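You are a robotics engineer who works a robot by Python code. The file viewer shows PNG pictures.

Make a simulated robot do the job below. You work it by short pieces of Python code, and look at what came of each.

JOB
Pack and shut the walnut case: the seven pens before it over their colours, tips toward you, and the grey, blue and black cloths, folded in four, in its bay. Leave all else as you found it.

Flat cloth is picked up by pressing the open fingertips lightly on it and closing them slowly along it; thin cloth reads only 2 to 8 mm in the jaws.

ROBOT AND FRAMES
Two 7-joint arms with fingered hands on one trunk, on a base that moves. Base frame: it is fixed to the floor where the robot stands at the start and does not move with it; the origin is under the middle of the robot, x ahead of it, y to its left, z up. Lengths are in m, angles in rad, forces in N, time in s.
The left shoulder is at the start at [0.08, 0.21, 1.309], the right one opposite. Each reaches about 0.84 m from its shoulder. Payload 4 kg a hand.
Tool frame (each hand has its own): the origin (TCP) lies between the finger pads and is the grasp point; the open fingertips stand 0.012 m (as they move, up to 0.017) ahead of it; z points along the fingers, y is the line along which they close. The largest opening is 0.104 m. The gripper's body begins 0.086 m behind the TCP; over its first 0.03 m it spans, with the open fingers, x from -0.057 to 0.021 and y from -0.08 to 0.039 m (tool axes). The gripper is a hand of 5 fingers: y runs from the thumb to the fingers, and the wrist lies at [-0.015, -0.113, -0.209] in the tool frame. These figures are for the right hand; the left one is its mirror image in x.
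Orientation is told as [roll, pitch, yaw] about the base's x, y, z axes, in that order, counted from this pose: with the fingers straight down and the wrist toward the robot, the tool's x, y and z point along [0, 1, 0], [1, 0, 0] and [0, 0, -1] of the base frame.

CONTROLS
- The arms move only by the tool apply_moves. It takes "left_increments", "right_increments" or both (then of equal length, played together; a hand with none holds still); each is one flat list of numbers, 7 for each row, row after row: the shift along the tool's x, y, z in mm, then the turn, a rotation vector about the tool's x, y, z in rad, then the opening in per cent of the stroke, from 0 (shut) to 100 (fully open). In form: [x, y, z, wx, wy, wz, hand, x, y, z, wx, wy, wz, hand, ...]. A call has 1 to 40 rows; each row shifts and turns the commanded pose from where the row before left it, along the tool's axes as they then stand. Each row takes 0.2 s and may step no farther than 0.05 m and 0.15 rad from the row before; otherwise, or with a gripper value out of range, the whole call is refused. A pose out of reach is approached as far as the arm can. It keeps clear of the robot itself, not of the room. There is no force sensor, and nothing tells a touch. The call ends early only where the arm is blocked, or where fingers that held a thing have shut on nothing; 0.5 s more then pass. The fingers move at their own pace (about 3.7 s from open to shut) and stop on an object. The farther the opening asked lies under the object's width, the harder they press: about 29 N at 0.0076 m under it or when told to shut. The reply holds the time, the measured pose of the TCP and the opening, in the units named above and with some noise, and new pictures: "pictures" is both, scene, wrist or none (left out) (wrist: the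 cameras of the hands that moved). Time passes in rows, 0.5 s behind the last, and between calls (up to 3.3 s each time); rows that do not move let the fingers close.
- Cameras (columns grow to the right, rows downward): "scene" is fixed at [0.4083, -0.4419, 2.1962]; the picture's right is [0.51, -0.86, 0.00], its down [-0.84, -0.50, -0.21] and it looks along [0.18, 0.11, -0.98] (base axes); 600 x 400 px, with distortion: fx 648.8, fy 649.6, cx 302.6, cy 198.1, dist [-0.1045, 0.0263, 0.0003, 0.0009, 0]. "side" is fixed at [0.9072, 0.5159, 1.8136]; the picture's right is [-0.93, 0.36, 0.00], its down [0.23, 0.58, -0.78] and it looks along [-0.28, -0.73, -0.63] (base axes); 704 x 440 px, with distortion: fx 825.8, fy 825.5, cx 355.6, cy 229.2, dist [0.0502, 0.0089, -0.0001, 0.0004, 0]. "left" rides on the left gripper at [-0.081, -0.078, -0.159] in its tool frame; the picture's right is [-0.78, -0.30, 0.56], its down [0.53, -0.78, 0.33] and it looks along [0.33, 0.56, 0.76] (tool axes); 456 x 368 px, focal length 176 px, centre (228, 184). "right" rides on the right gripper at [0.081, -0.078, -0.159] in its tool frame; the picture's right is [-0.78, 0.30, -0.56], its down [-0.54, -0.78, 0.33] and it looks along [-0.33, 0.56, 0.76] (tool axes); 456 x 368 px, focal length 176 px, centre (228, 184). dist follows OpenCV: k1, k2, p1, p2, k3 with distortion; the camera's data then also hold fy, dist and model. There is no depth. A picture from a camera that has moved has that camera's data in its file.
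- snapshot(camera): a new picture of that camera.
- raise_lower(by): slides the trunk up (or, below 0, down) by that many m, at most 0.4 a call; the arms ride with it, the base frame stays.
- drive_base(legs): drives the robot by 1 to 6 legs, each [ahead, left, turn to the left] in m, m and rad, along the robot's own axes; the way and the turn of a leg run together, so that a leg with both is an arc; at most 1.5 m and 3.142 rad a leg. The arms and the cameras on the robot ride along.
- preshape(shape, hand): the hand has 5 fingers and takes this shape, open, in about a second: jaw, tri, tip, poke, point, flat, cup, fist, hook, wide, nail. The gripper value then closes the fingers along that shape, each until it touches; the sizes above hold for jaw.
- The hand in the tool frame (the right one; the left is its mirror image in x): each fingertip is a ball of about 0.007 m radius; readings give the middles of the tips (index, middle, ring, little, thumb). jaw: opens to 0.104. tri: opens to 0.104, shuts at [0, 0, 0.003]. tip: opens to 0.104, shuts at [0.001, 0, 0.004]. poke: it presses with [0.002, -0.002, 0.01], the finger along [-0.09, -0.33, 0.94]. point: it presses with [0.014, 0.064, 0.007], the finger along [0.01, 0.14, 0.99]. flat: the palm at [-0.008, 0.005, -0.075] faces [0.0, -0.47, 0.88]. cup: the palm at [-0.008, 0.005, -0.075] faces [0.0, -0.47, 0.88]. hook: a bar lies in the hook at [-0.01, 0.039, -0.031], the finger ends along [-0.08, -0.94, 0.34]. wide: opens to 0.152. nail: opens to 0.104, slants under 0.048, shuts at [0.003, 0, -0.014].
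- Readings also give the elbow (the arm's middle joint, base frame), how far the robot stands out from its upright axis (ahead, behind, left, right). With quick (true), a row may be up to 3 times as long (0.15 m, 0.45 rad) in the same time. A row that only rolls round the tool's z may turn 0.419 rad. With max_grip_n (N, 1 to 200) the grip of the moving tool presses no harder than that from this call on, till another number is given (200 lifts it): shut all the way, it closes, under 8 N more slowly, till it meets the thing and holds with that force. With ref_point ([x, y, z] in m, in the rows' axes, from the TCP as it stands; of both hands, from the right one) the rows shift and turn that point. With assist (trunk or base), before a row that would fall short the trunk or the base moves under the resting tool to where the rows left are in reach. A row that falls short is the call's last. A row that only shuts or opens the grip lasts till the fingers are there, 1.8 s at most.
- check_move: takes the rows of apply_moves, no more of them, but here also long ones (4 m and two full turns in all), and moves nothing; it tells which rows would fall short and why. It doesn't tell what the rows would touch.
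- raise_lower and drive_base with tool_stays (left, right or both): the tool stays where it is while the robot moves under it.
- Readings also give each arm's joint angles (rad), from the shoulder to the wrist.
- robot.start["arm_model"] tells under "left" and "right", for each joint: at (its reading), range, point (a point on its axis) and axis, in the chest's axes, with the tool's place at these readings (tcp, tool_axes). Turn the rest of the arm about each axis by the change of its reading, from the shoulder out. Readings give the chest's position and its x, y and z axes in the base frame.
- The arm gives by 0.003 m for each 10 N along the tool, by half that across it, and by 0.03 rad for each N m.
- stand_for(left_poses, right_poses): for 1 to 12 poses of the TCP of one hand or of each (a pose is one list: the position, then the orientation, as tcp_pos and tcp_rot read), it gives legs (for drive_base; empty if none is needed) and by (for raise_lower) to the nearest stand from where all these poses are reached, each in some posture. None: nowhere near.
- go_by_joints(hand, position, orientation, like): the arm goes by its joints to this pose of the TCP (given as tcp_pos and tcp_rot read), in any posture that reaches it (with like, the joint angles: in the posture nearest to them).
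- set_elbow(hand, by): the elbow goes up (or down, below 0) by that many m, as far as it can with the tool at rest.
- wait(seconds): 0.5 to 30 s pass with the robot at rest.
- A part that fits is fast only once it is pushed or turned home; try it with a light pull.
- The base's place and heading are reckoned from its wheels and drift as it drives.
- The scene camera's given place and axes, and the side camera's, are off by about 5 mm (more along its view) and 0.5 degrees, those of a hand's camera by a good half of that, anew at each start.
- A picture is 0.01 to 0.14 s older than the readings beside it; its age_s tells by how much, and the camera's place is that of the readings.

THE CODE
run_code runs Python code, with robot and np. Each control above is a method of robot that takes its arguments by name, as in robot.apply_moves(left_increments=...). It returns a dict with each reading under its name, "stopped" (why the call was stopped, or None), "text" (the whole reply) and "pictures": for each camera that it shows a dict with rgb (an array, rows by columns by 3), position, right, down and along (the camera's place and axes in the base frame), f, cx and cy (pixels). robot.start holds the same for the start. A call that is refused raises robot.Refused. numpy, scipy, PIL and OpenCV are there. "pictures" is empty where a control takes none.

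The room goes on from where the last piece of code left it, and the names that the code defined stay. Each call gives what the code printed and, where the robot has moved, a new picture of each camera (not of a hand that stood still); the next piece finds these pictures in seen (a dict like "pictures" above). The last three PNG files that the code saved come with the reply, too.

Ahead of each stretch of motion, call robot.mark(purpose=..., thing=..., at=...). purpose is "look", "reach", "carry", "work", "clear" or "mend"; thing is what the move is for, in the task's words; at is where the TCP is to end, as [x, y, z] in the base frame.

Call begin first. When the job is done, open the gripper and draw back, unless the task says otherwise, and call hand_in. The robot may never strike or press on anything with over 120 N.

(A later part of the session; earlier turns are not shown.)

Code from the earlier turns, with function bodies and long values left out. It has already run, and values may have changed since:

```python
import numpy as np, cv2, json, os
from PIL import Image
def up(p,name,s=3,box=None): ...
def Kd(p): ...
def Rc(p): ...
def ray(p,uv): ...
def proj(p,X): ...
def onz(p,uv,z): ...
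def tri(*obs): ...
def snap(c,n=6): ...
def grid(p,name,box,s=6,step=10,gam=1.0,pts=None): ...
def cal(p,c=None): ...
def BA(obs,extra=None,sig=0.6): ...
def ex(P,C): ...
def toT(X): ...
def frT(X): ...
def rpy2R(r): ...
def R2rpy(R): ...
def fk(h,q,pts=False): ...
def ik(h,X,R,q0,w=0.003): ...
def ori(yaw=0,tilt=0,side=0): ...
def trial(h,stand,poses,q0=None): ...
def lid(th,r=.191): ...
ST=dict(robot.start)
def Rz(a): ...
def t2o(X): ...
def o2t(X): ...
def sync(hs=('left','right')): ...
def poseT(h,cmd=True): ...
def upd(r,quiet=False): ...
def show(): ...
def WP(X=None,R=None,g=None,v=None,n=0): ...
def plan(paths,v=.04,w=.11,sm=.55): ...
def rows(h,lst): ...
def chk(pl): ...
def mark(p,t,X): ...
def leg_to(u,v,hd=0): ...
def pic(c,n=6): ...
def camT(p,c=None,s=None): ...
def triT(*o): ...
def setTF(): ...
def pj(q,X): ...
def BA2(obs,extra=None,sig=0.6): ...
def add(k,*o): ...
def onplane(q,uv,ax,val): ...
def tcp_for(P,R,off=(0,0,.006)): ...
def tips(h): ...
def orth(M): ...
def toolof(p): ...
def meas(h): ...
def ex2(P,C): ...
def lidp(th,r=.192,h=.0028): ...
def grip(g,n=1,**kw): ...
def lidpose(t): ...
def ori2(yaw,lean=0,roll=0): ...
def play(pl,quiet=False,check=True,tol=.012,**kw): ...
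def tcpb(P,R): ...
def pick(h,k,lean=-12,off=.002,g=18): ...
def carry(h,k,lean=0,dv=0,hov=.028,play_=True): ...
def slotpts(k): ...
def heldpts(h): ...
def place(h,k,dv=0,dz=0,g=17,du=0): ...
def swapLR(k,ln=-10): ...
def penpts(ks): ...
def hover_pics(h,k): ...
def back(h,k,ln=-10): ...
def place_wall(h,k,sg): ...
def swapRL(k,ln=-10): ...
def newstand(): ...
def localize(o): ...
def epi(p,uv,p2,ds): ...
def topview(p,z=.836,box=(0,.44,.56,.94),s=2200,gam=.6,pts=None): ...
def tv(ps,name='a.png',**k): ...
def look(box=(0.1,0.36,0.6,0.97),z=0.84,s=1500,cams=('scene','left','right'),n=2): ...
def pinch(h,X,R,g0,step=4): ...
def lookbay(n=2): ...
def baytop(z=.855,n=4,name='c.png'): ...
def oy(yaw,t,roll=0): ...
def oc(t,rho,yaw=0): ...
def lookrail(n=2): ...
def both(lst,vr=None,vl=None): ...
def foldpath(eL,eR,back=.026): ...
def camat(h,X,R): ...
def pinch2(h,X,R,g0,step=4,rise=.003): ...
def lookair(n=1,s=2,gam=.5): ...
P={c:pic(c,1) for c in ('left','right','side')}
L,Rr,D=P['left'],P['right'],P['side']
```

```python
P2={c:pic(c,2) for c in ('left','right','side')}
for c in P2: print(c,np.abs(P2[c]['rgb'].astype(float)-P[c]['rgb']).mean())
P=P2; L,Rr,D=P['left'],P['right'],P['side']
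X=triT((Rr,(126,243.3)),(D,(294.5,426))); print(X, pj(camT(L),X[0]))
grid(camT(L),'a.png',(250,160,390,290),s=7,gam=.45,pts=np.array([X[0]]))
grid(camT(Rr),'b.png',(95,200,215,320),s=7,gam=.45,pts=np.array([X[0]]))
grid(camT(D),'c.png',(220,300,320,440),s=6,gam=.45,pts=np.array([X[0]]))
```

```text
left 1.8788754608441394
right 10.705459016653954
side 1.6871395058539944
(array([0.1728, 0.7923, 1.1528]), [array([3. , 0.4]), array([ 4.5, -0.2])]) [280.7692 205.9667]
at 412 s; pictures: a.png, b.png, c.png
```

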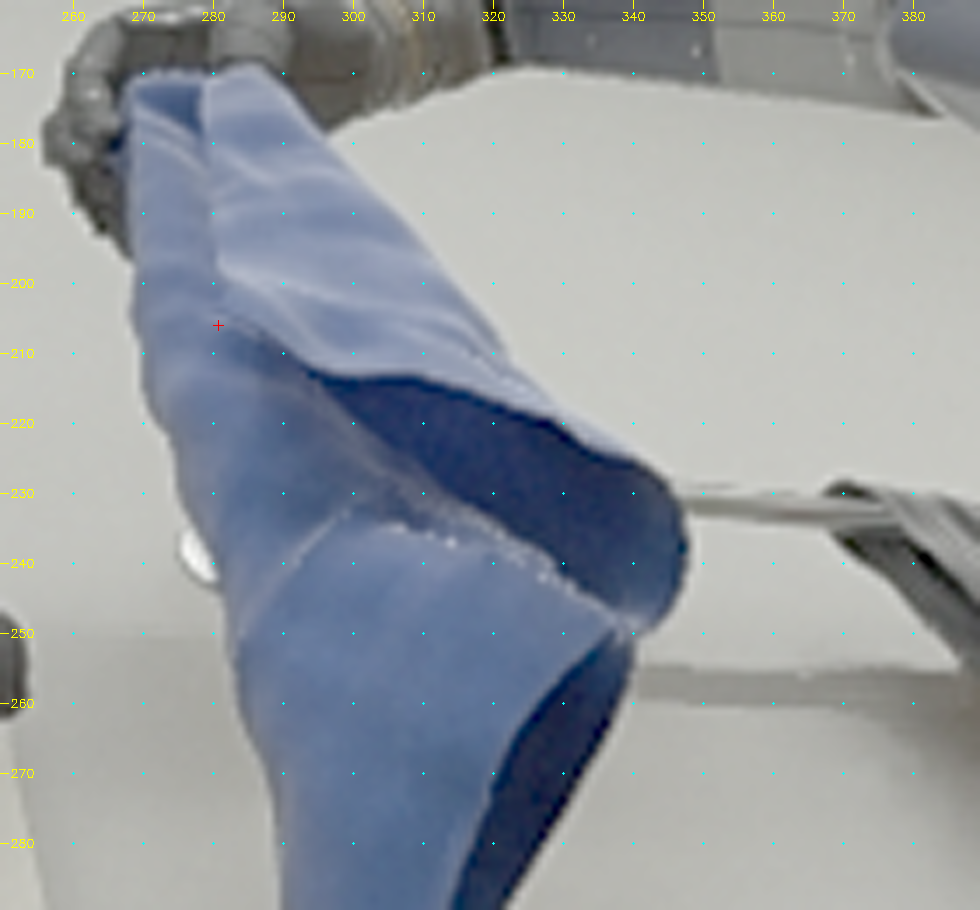

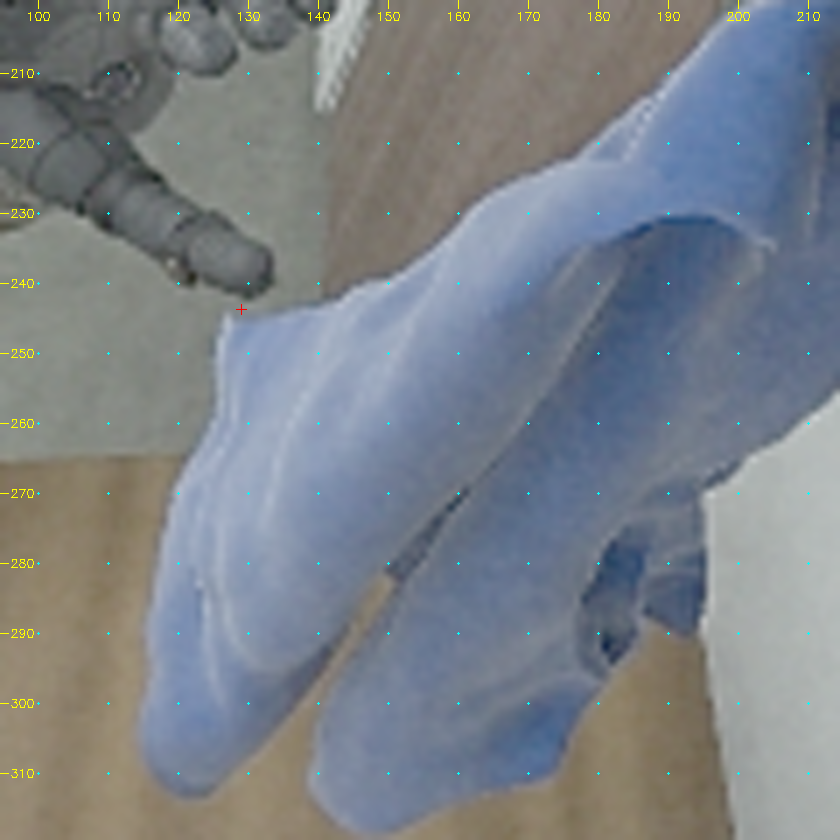

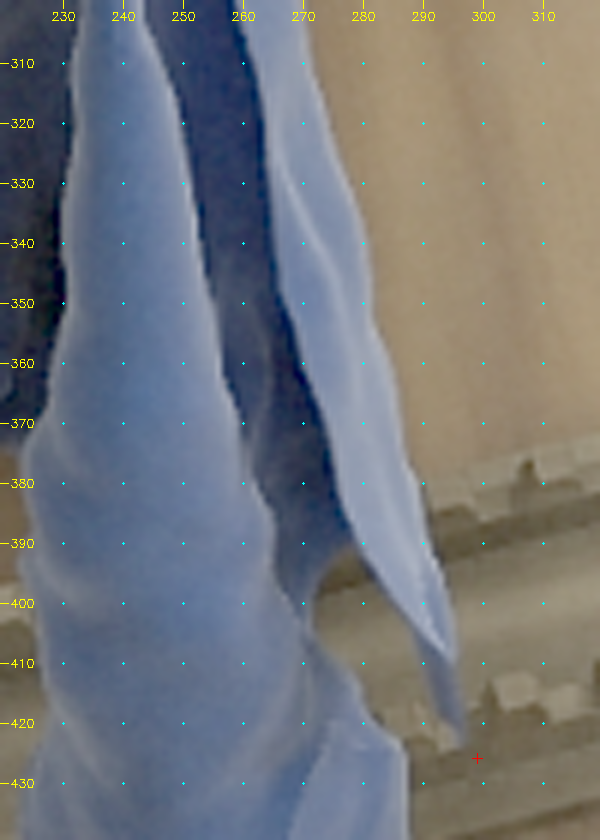

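```python
K0=triT((Rr,(127.5,244.5)),(D,(297,424)),(L,(281,203))); print(K0)
for uv in [(293,212),(308,213),(328,220),(340,226),(280.5,195),(280,188),(279,180)]:
    print(uv); epi(L,uv,[Rr,D],[.225,.24,.255,.27,.29,.31])
```

```text
(array([0.1719, 0.7908, 1.1552]), [array([ 1.2, -0.8]), array([ 2.5, -1.1]), array([0.4, 1.4])])
(293, 212)
[0.164 0.788 1.132] [[119.7, 252.9], [308.0, 433.6]]
[0.172 0.78  1.142] [[125.9, 254.4], [298.4, 422.4]]
[0.18  0.772 1.152] [[132.5, 256.1], [288.7, 411.2]]
[0.188 0.763 1.161] [[139.3, 257.8], [279.0, 399.9]]
[0.198 0.752 1.174] [[148.9, 260.3], [265.9, 384.9]]
[0.209 0.741 1.187] [[159.1, 262.8], [252.9, 369.8]]
(308, 213)
[0.157 0.775 1.126] [[112.9, 263.0], [312.3, 426.2]]
[0.165 0.766 1.135] [[118.7, 265.5], [303.1, 414.7]]
[0.172 0.757 1.144] [[124.9, 268.2], [293.9, 403.2]]
[0.18  0.747 1.153] [[131.3, 271.1], [284.7, 391.7]]
[0.19  0.735 1.166] [[140.5, 275.1], [272.4, 376.4]]
[0.2   0.723 1.178] [[150.3, 279.5], [260.2, 361.1]]
(328, 220)
[0.153 0.759 1.112] [[106.3, 277.2], [314.0, 421.7]]
[0.16  0.749 1.121] [[111.7, 281.2], [305.2, 410.2]]
[0.167 0.739 1.129] [[117.4, 285.4], [296.4, 398.7]]
[0.175 0.729 1.137] [[123.4, 289.9], [287.6, 387.3]]
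[0.184 0.715 1.148] [[131.9, 296.3], [275.9, 372.2]]
[0.194 0.702 1.16 ] [[141.2, 303.2], [264.3, 357.1]]
(340, 226)
[0.151 0.751 1.103] [[103.2, 285.4], [314.2, 420.9]]
[0.159 0.741 1.111] [[108.3, 290.2], [305.5, 409.6]]
[0.166 0.73  1.119] [[113.8, 295.3], [296.8, 398.2]]
[0.173 0.719 1.126] [[119.5, 300.7], [288.2, 387.0]]
[0.182 0.705 1.137] [[127.7, 308.5], [276.8, 372.1]]
[0.192 0.691 1.147] [[136.6, 316.8], [265.4, 357.3]]
(280.5, 195)
[0.154 0.802 1.15 ] [[116.1, 239.0], [319.9, 431.7]]
[0.161 0.794 1.161] [[122.2, 239.4], [310.8, 420.1]]
[0.169 0.787 1.172] [[128.5, 239.8], [301.6, 408.4]]
[0.176 0.78  1.183] [[135.1, 240.1], [292.4, 396.6]]
[0.186 0.77  1.197] [[144.4, 240.7], [280.0, 380.8]]
[0.195 0.76  1.212] [[154.4, 241.3], [267.6, 364.9]]
(280, 188)
[0.147 0.803 1.155] [[112.1, 236.1], [326.7, 428.3]]
[0.154 0.796 1.167] [[117.8, 236.2], [318.1, 416.4]]
[0.161 0.789 1.178] [[123.9, 236.3], [309.3, 404.4]]
[0.168 0.782 1.189] [[130.3, 236.4], [300.6, 392.3]]
[0.177 0.772 1.204] [[139.3, 236.6], [288.8, 376.1]]
[0.186 0.762 1.219] [[149.0, 236.7], [276.9, 359.7]]
(279, 180)
[0.14  0.806 1.161] [[107.3, 232.4], [334.8, 425.0]]
[0.146 0.799 1.173] [[112.7, 232.1], [326.7, 412.7]]
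[0.152 0.792 1.184] [[118.4, 231.9], [318.5, 400.4]]
[0.159 0.784 1.196] [[124.5, 231.6], [310.2, 388.0]]
[0.167 0.775 1.212] [[133.1, 231.2], [299.1, 371.4]]
[0.176 0.766 1.227] [[142.4, 230.7], [287.9, 354.5]]
at 412 s; pictures: none, as the robot has not moved
```

```python
PL=np.array([0.176,0.767,1.166]); RgL=oc(124,-36,-6); TL=tcp_for(PL,RgL,(0,0,.004))
mark('mend','blue cloth',TL)
play(plan({'left':[WP(TL+[0.0,0.05,-.006],RgL,g=62,v=.02),WP(TL+[.005,0,-.003],v=.012),WP(TL+[.004,0,0],g=34,n=5)]},w=.08))
print(tips('left').round(4))
def lookc(n=1):
    P={c:pic(c,n) for c in ('left','right','side')}
    g=lambda im,s:cv2.resize((255*(im/255.)**.45).astype(np.uint8),None,fx=s,fy=s,interpolation=cv2.INTER_CUBIC)
    Image.fromarray(np.hstack([g(P['left']['rgb'][130:290,170:330],5),g(P['right']['rgb'][170:330,70:230],5)])).save('a.png')
    Image.fromarray(g(P['side']['rgb'][280:440,200:400],4)).save('b.png'); return P
P=lookc()
```

```text
left T [0.1775 0.7708 1.1629] dcmd mm [-0.1  1.1 -1.3] rot err 0.004 gap 0.0351 q [-0.22  0.05  0.47  1.36  2.57 -1.7  -2.38] elb [-0.17  0.83  1.01]
right T [0.2357 0.7246 1.3196] dcmd mm [ 0.7 -0.4 -0.4] rot err 0.003 gap 0.0026 q [-0.39  1.17  0.15  1.57  0.75 -1.86 -0.26] elb [0.09 0.53 1.17]
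t 415.7 chest [-0.2382  0.6289  1.3084]
[[0.163  0.765  1.183 ]
 [0.1724 0.7783 1.189 ]
 [0.1793 0.7921 1.1932]
 [0.1793 0.8126 1.1942]
 [0.1919 0.7671 1.144 ]]
at 417 s; pictures: scene, left, side, a.png, b.png
```

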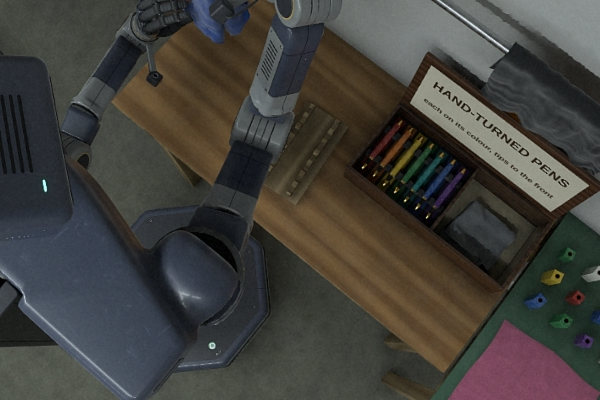

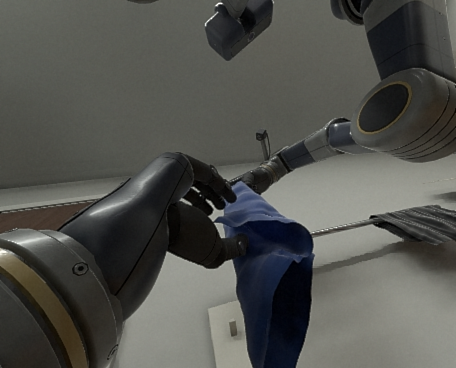

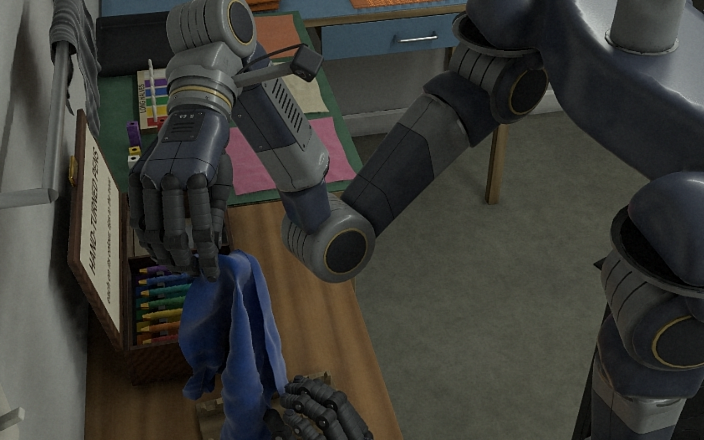

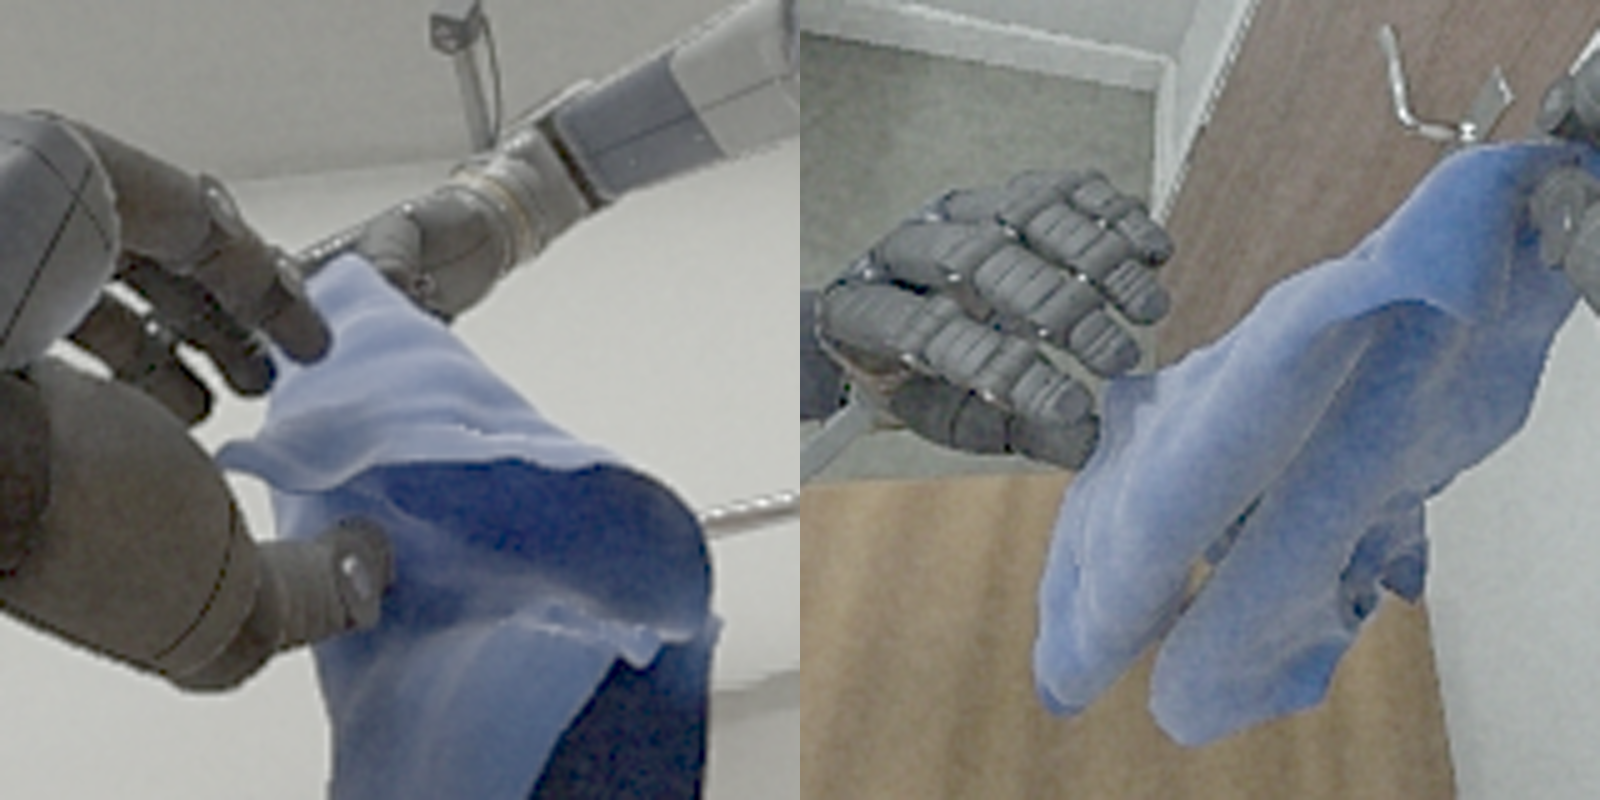

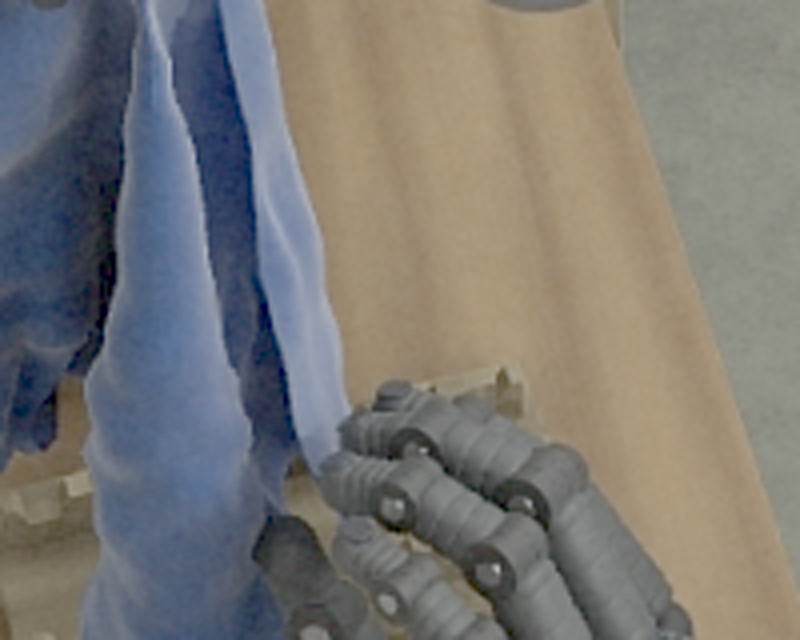

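```python
seqL=[(TL+[.003,-.001,.002],RgL,26),(TL+[.001,-.002,.002],RgL,16),(TL+[0,-.002,.002],RgL,8)]+[(TL+[-.001,-.002,.002],RgL,0)]*3
try: play({'left':seqL},max_grip_n=200,quiet=True)
except RuntimeError as e_: print(e_)
print(tips('left').round(4),ST['left_finger_gap'])
play(plan({'left':[WP([0.165,0.81,1.18],oc(100,-36,-6),g=0,v=.012)]},w=.09))
print(tips('left').round(4))
P=lookc()
```

```text
[[0.1681 0.7601 1.1687]
 [0.1803 0.7736 1.1742]
 [0.1874 0.7879 1.1764]
 [0.1887 0.8081 1.1763]
 [0.1805 0.7656 1.1595]] 0.0
left T [0.1651 0.8107 1.1792] dcmd mm [ 0.1  0.7 -0.8] rot err 0.006 gap 0.0 q [-0.15 -0.18  0.55  1.74  2.48 -1.33 -1.95] elb [-0.24  0.84  1.02]
right T [0.2357 0.7246 1.3195] dcmd mm [ 0.7 -0.4 -0.5] rot err 0.002 gap 0.0026 q [-0.39  1.17  0.15  1.56  0.75 -1.86 -0.26] elb [0.09 0.53 1.17]
t 420.6 chest [-0.2385  0.6289  1.3084]
[[0.1625 0.8027 1.1785]
 [0.1757 0.8142 1.1872]
 [0.1836 0.8301 1.1822]
 [0.1843 0.8503 1.1839]
 [0.17   0.813  1.1779]]
at 421 s; pictures: scene, left, side, a.png, b.png
```

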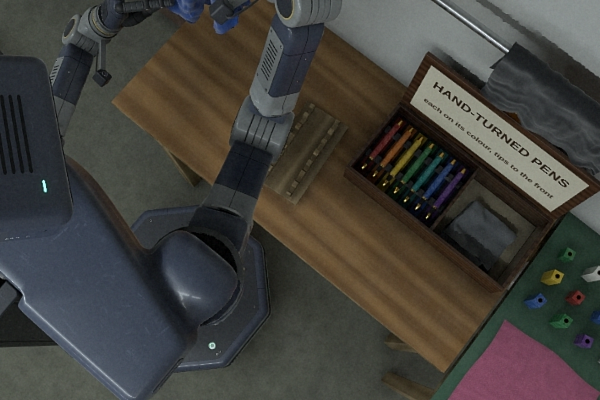

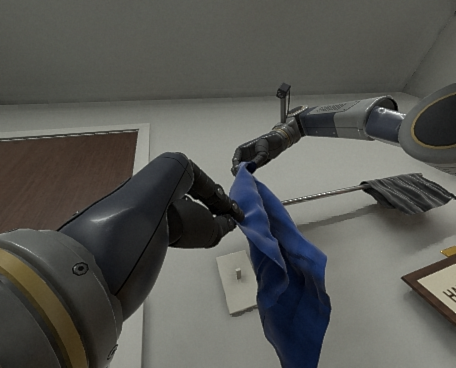

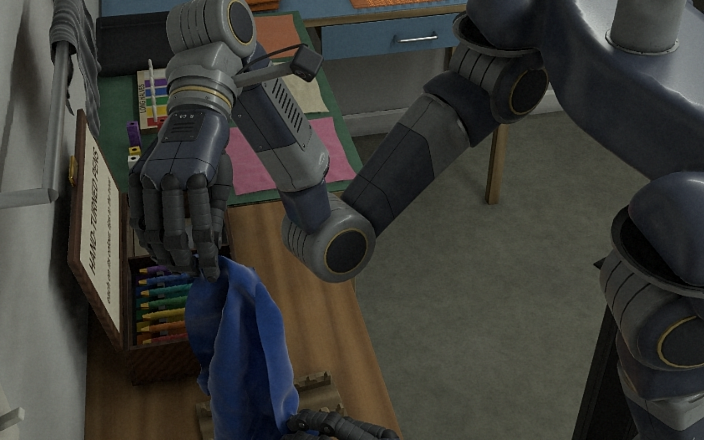

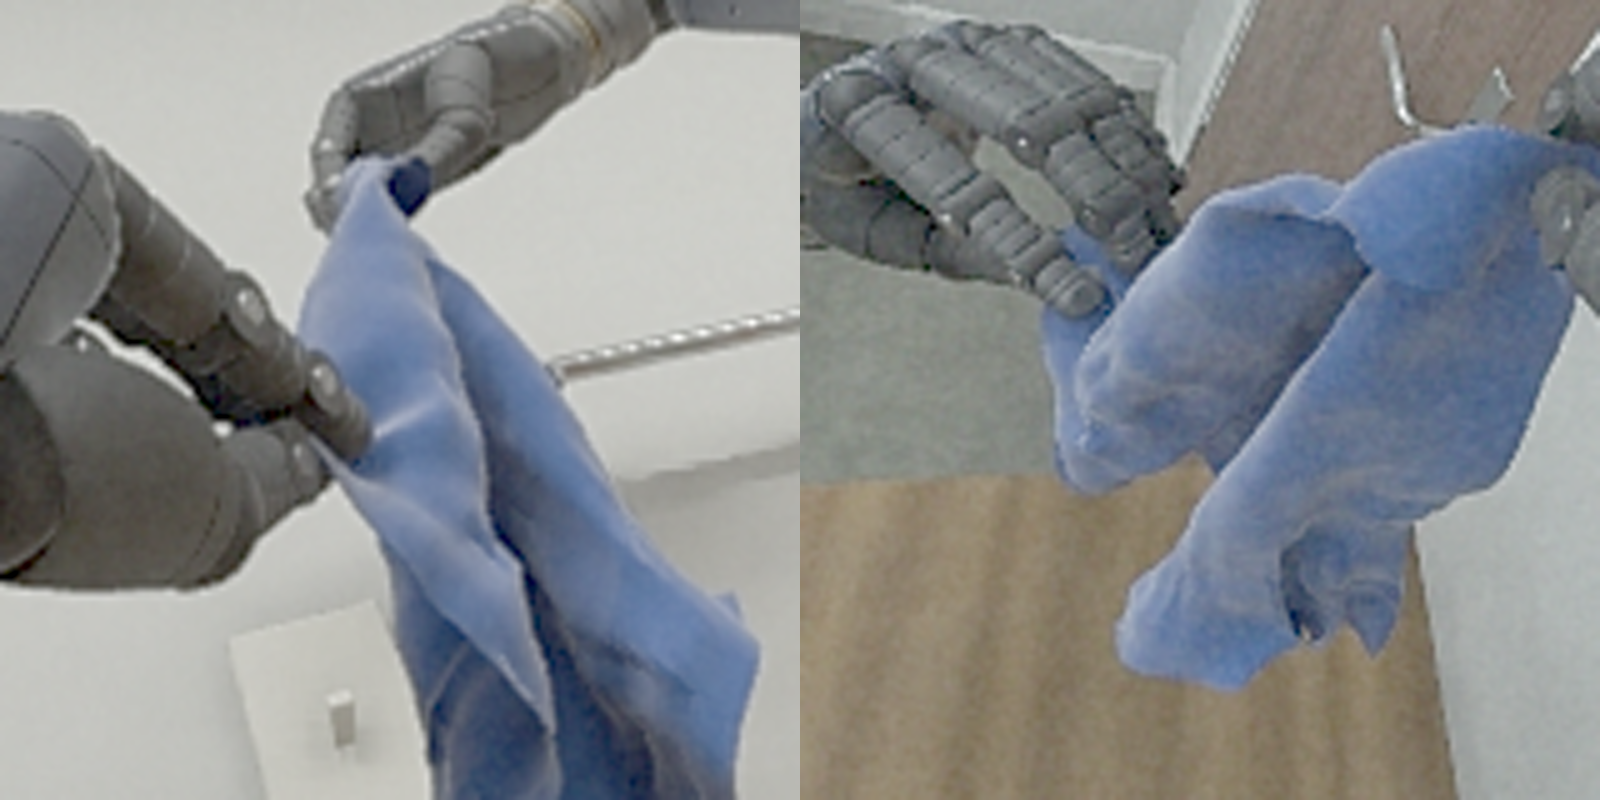

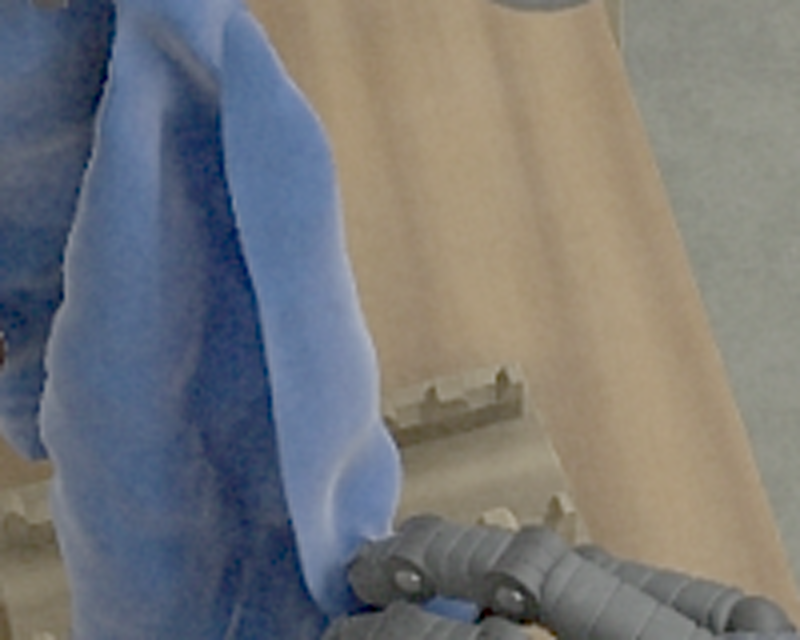

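```python
mark('mend','blue cloth',[0.21,0.82,1.32])
play(plan({'left':[WP([0.19,0.84,1.23],oc(68,-34,-6),g=0,v=.016),WP([0.21,0.83,1.29],oc(35,-30,-4),v=.016)],
           'right':[WP([0.28,0.70,1.27],oc(24,12,52),g=0,v=.016),WP([0.295,0.71,1.185],oc(20,15,40),v=.018)]},w=.10),quiet=True)
pl=plan({'left':[WP(g=0),WP(),WP([0.215,0.815,1.32],oc(32,-28,-4),v=.01)],
           'right':[WP(g=45,n=6),WP([0.28,0.64,1.18],oc(35,25,25),v=.025),WP([0.19,0.60,1.13],oc(70,35,5),g=60,v=.03)]},w=.11)
play(pl)
print(tips('left').round(4))
P=lookair()
```

```text
left T [0.2144 0.8146 1.3199] dcmd mm [-0.6 -0.4 -0.1] rot err 0.002 gap 0.0 q [ 0.35  0.92  0.09  2.18  0.88 -1.89  0.35] elb [0.05 0.92 1.11]
right T [0.1899 0.6    1.1297] dcmd mm [-0.1  0.  -0.3] rot err 0.002 gap 0.0619 q [-0.24 -0.38  0.05  2.03  2.26 -0.46 -1.95] elb [-0.28  0.39  1.04]
t 430.6 chest [-0.239   0.6285  1.3077]
[[0.2035 0.8119 1.3174]
 [0.232  0.821  1.3142]
 [0.2233 0.8373 1.3084]
 [0.2243 0.8571 1.3128]
 [0.223  0.8223 1.3242]]
at 431 s; pictures: scene, right, left, side, a.png, b.png
```

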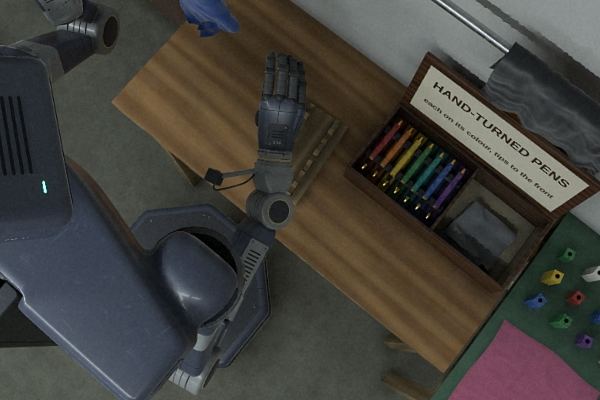

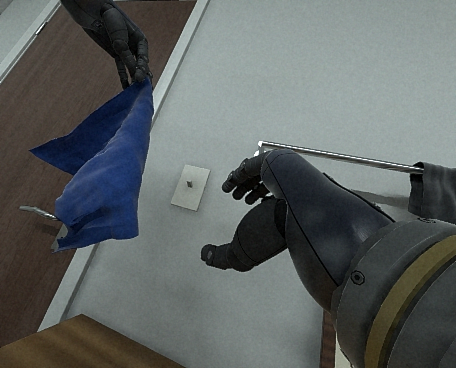

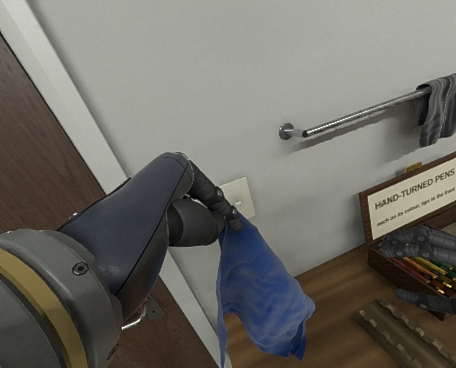

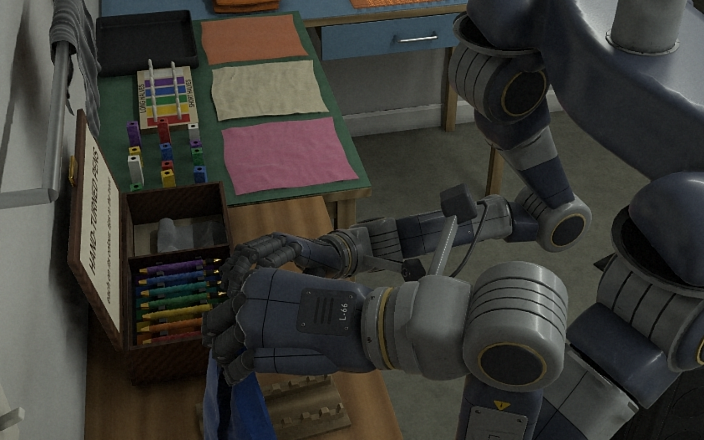

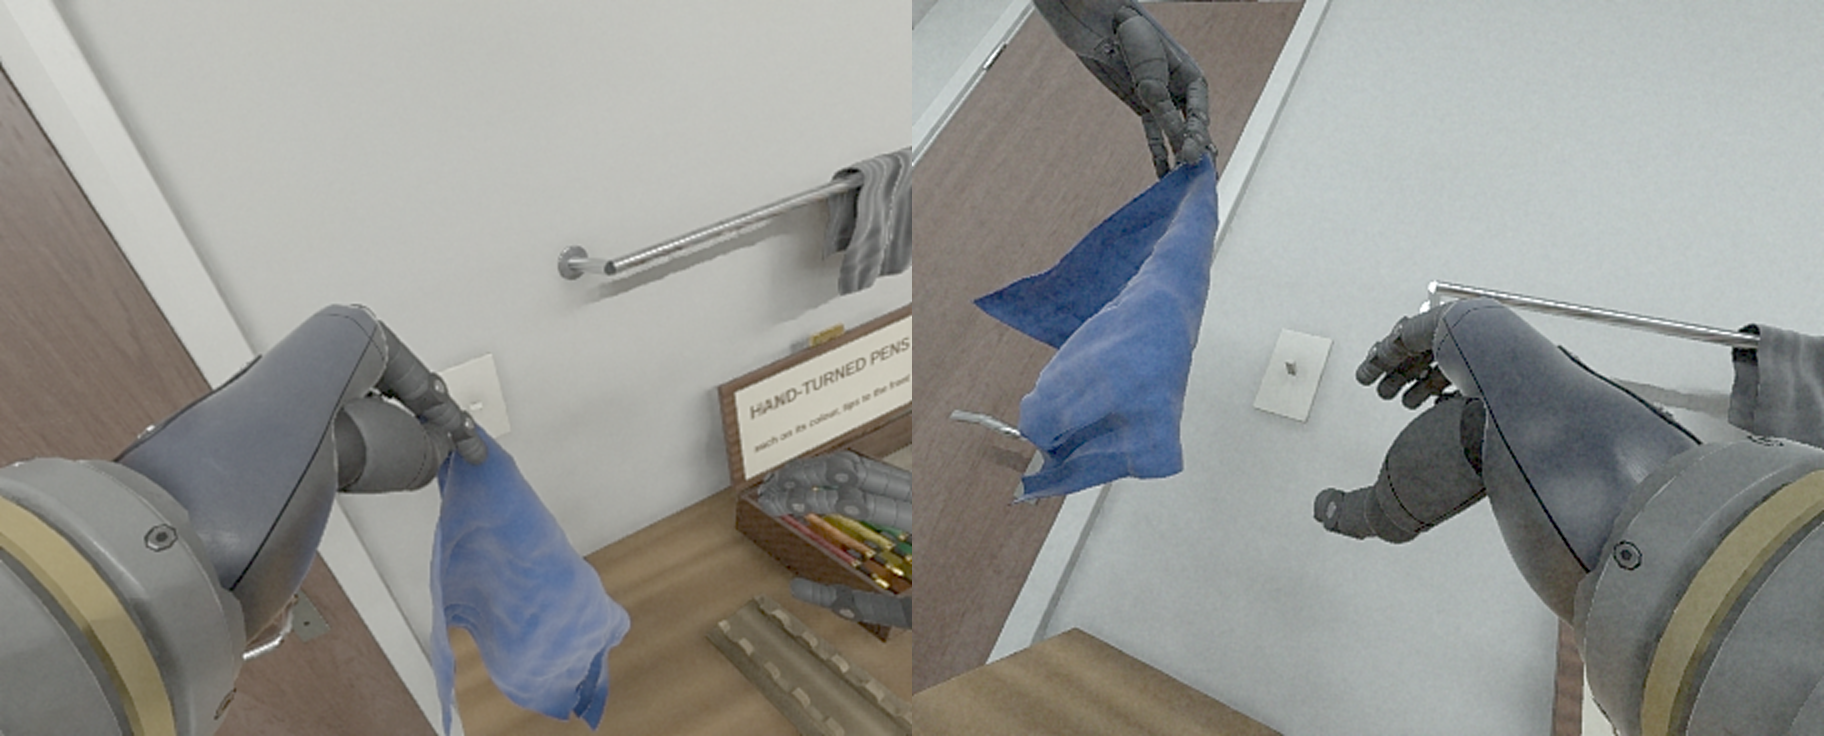

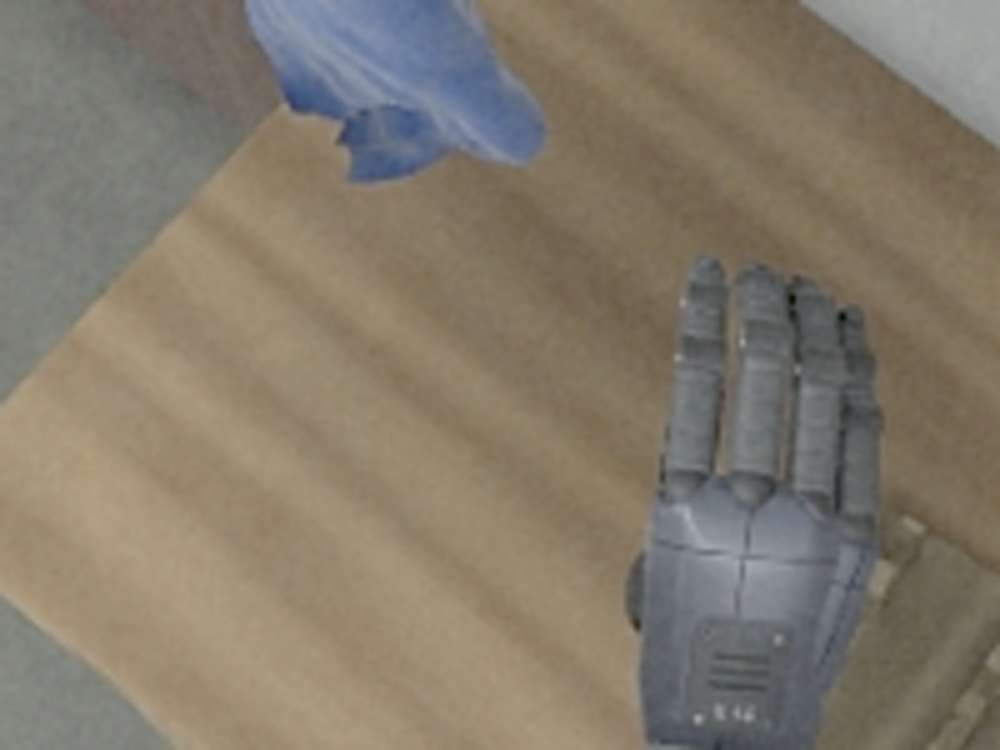

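```python
grip({'left':0},1,max_grip_n=10,quiet=True)
print(tips('left').round(4))
P={c:pic(c,1) for c in ('left','right','scene','side')}; L,Rr,S,D=[P[c] for c in ('left','right','scene','side')]
grid(camT(L),'a.png',(195,195,335,368),s=6,gam=.45)
grid(camT(Rr),'b.png',(10,50,180,270),s=5,gam=.45)
grid(camT(S),'c.png',(150,0,270,70),s=9,gam=.45)
for c in P: print(c,np.round(camT(P[c])['position'],3))
```

```text
[[0.208  0.8115 1.3177]
 [0.2323 0.821  1.3141]
 [0.2236 0.8372 1.3084]
 [0.2246 0.857  1.3127]
 [0.2224 0.8213 1.3236]]
left [0.058 0.829 1.429]
right [0.001 0.555 1.117]
scene [-0.124  0.279  2.191]
side [0.234 1.303 1.811]
at 435 s; pictures: scene, side, a.png, b.png, c.png
```

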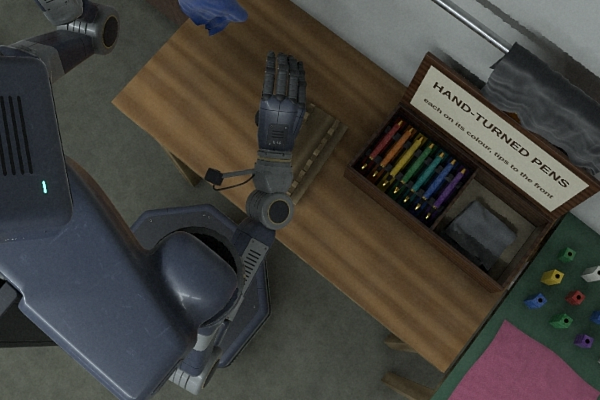

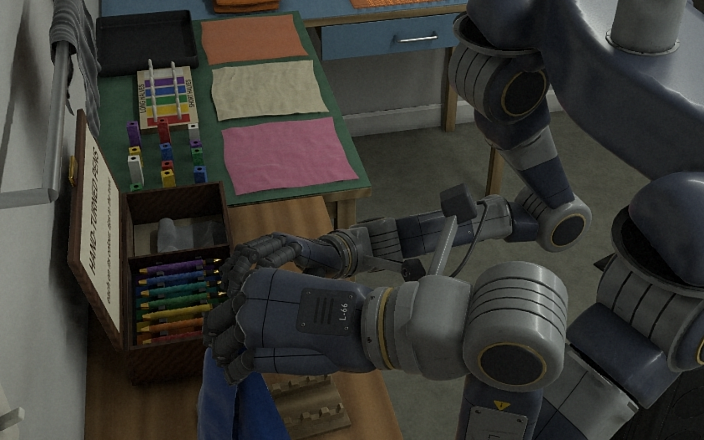

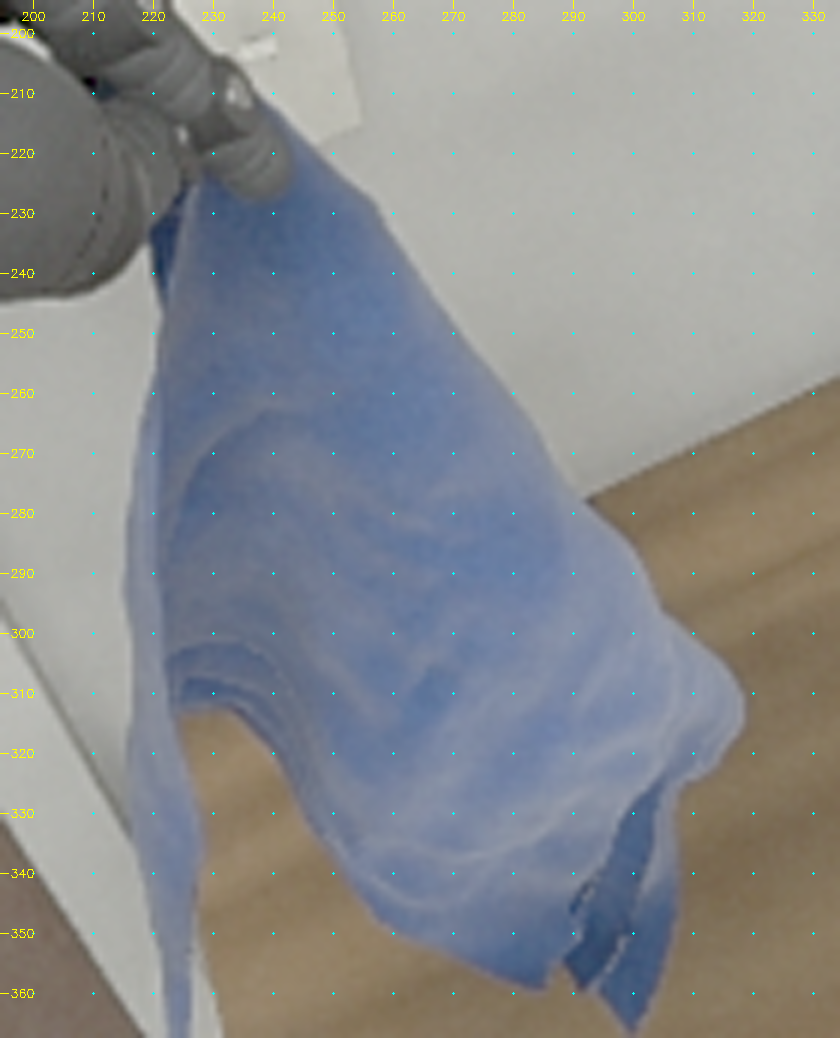

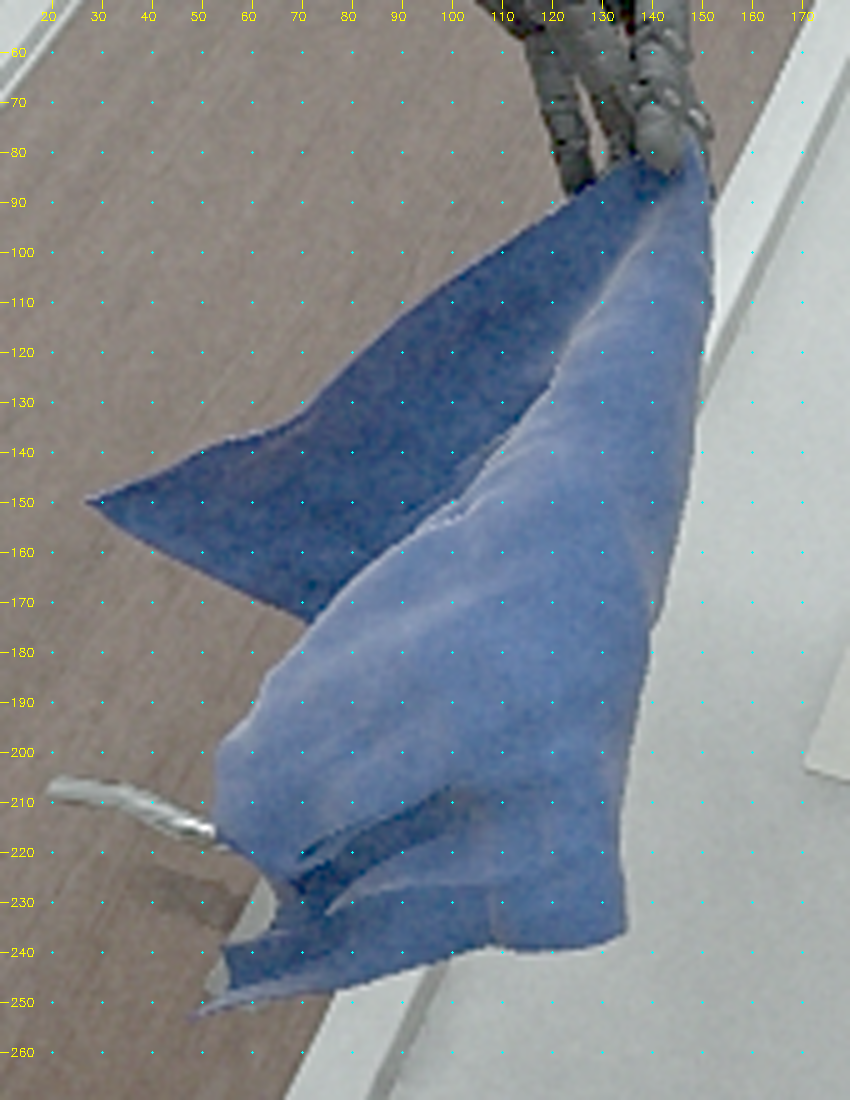

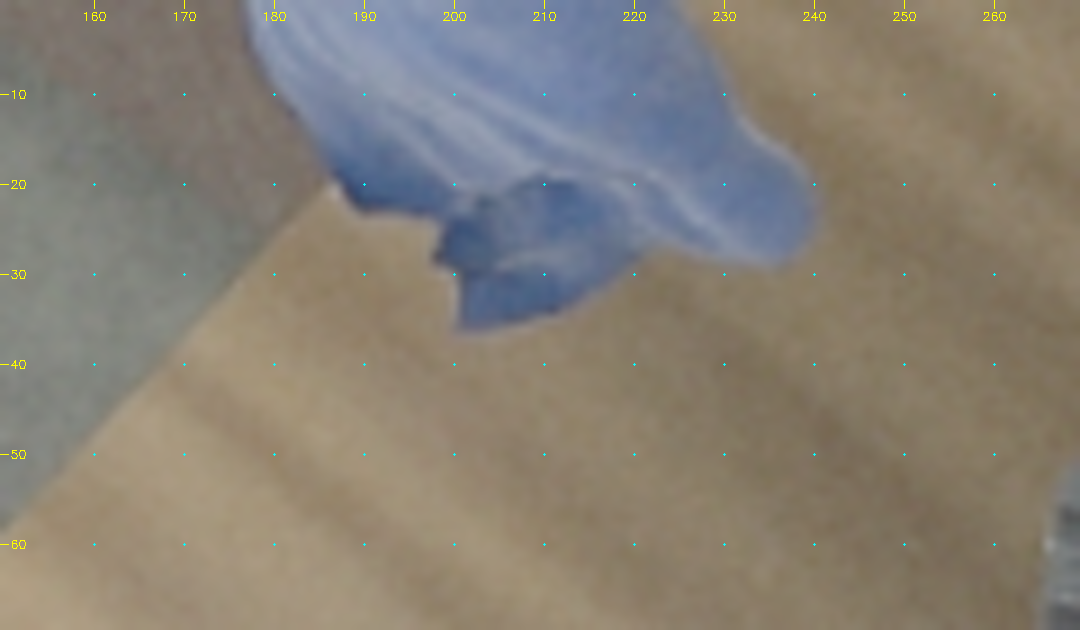

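```python
for uv in [(26.5,149.5),(70,131),(100,103),(72,174)]:
    print(uv); epi(Rr,uv,[L,S],[.30,.33,.36,.39,.42])
print(triT((Rr,(47,253)),(L,(300,367)),(S,(200.5,36))))
```

```text
(26.5, 149.5)
[0.134 0.823 1.138] [[288.7, 394.5], [153.3, 20.4]]
[0.147 0.85  1.14 ] [[260.5, 388.6], [147.1, 6.2]]
[0.16  0.876 1.142] [[234.5, 383.1], [141.0, -8.0]]
[0.174 0.903 1.144] [[210.4, 378.1], [135.0, -21.9]]
[0.187 0.93  1.146] [[188.0, 373.4], [129.1, -35.7]]
(70, 131)
[0.151 0.807 1.176] [[287.8, 350.5], [161.9, 7.8]]
[0.167 0.833 1.182] [[259.8, 342.3], [156.4, -8.2]]
[0.182 0.858 1.188] [[234.1, 334.7], [150.9, -24.1]]
[0.197 0.883 1.194] [[210.3, 327.6], [145.5, -40.0]]
[0.212 0.908 1.2  ] [[188.2, 321.1], [140.1, -55.7]]
(100, 103)
[0.154 0.79  1.223] [[295.8, 316.5], [165.1, -1.1]]
[0.169 0.813 1.234] [[265.9, 305.4], [159.6, -18.8]]
[0.185 0.837 1.245] [[238.1, 295.2], [154.1, -36.6]]
[0.2   0.86  1.255] [[212.1, 285.6], [148.7, -54.4]]
[0.215 0.884 1.266] [[187.9, 276.6], [143.2, -72.2]]
(72, 174)
[0.173 0.8   1.128] [[288.3, 346.5], [178.0, 14.7]]
[0.19  0.825 1.129] [[265.4, 339.6], [174.3, 0.1]]
[0.207 0.849 1.13 ] [[244.7, 333.3], [170.5, -14.4]]
[0.224 0.874 1.131] [[225.9, 327.5], [166.9, -28.7]]
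[0.242 0.898 1.132] [[208.7, 322.3], [163.3, -42.8]]
(array([0.1858, 0.7867, 1.0308]), [array([4.1, 1.6]), array([-1.1, -4.2]), array([-4. ,  1.6])])
at 435 s; pictures: none, as the robot has not moved
```

```python
def RfromZY(z,y):
    z=np.array(z,float); z/=np.linalg.norm(z); y=np.array(y,float); y-=z*(y@z); y/=np.linalg.norm(y); return np.stack([np.cross(y,z),y,z],1)
def az(a,el=0): a,el=np.radians([a,el]); return np.array([np.cos(a)*np.cos(el),np.sin(a)*np.cos(el),np.sin(el)])
XL1=np.array([0.29,0.75,1.21]); RL1=oc(30,-28,48)
Kp=XL1+np.array([-0.089,0.0,-0.177])
RhR=RfromZY(az(42,-10),az(-48,-12))
pre=Kp-0.075*RhR[:,2]
pl=plan({'left':[WP((poseT('left')[0]+XL1)/2+[0.01,0,0],oc(31,-28,22),g=0,v=.014),WP(XL1,RL1,v=.014)],
         'right':[WP([0.17,0.62,1.08],RfromZY(az(42,-15),az(-40,35)),g=50),WP(pre,RhR)]},w=.09)
chk(pl)
for h in pl: trial(h,np.array([-0.2385,0.629,1.3084]),[(X,R) for X,R,g in pl[h][::4]+pl[h][-1:]]+([(Kp+.02*RhR[:,2],RhR)] if h=='right' else []),np.array(ST[h+'_joint angles']))
```

```text
20 rows: right hand would fall short: row 11, 12, 13, 14, 15, 16, 17, 18, 19 (row 11: the arm would meet the robot's body; short by 0.005 m and 0.035 rad; another posture of the arm reaches the last pose; with assist the robot looks for a place from which the rows are in reach)
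left fingertips at the last pose, as now bent (base frame): [[0.886, -0.053, 1.207], [0.898, -0.027, 1.202], [0.88, -0.021, 1.196], [0.867, -0.006, 1.201], [0.89, -0.034, 1.211]]
right fingertips at the last pose, as now bent (base frame): [[0.763, -0.098, 1.043], [0.759, -0.097, 1.027], [0.752, -0.098, 1.012], [0.739, -0.105, 0.998], [0.723, -0.033, 1.053]]
left [0.217 0.814 1.318] err 0.0000 [ 0.45  0.91  0.    2.2   0.9  -1.84  0.4 ] elbow [0.04 0.94 1.11] wrist [0.03 0.94 1.41]
left [0.238 0.799 1.294] err 0.0001 [ 0.41  0.81 -0.21  2.28  0.55 -1.74  0.53] elbow [0.03 0.93 1.09] wrist [0.03 0.88 1.39]
left [0.26  0.784 1.268] err 0.0001 [ 0.3   0.73 -0.41  2.29  0.1  -1.69  0.7 ] elbow [0.02 0.9  1.07] wrist [0.04 0.82 1.36]
left [0.273 0.771 1.245] err 0.0001 [ 0.16  0.68 -0.55  2.23 -0.28 -1.7   0.86] elbow [0.01 0.88 1.06] wrist [0.05 0.77 1.34]
left [0.284 0.757 1.222] err 0.0000 [ 0.01  0.65 -0.6   2.1  -0.59 -1.74  1.03] elbow [0.01 0.85 1.06] wrist [0.07 0.71 1.32]
left [0.29 0.75 1.21] err 0.0000 [-0.09  0.64 -0.58  2.01 -0.73 -1.76  1.1 ] elbow [0.01 0.84 1.06] wrist [0.08 0.69 1.31]
right [0.189 0.601 1.128] err 0.0000 [-0.2  -0.37 -0.    2.01  2.24 -0.46 -1.92] elbow [-0.28  0.4   1.04] wrist [0.01 0.45 1.08]
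right [0.18  0.61  1.106] err 0.0001 [ 0.17 -0.5  -0.39  2.    2.4  -0.37 -1.99] elbow [-0.32  0.44  1.05] wrist [-0.02  0.49  1.06]
right [0.171 0.619 1.083] err 0.0001 [ 0.46 -0.68 -0.64  1.98  2.42 -0.32 -1.93] elbow [-0.35  0.5   1.09] wrist [-0.05  0.53  1.06]
right [0.161 0.65  1.068] err 0.0001 [ 0.67 -0.9  -0.81  1.95  2.41 -0.28 -1.86] elbow [-0.36  0.56  1.13] wrist [-0.07  0.58  1.07]
right [0.151 0.683 1.053] err 0.0001 [ 0.81 -1.11 -0.89  1.89  2.42 -0.23 -1.8 ] elbow [-0.36  0.61  1.19] wrist [-0.08  0.63  1.08]
right [0.146 0.701 1.046] err 0.0024 [ 0.81 -1.13 -0.95  1.87  2.84 -0.16 -2.1 ] elbow [-0.36  0.61  1.19] wrist [-0.08  0.65  1.09]
right [0.216 0.763 1.03 ] err 0.0003 [ 1.16 -1.13 -1.11  1.55  2.79 -0.21 -2.21] elbow [-0.29  0.67  1.19] wrist [-0.01  0.71  1.07]
at 438 s; pictures: scene, side
```

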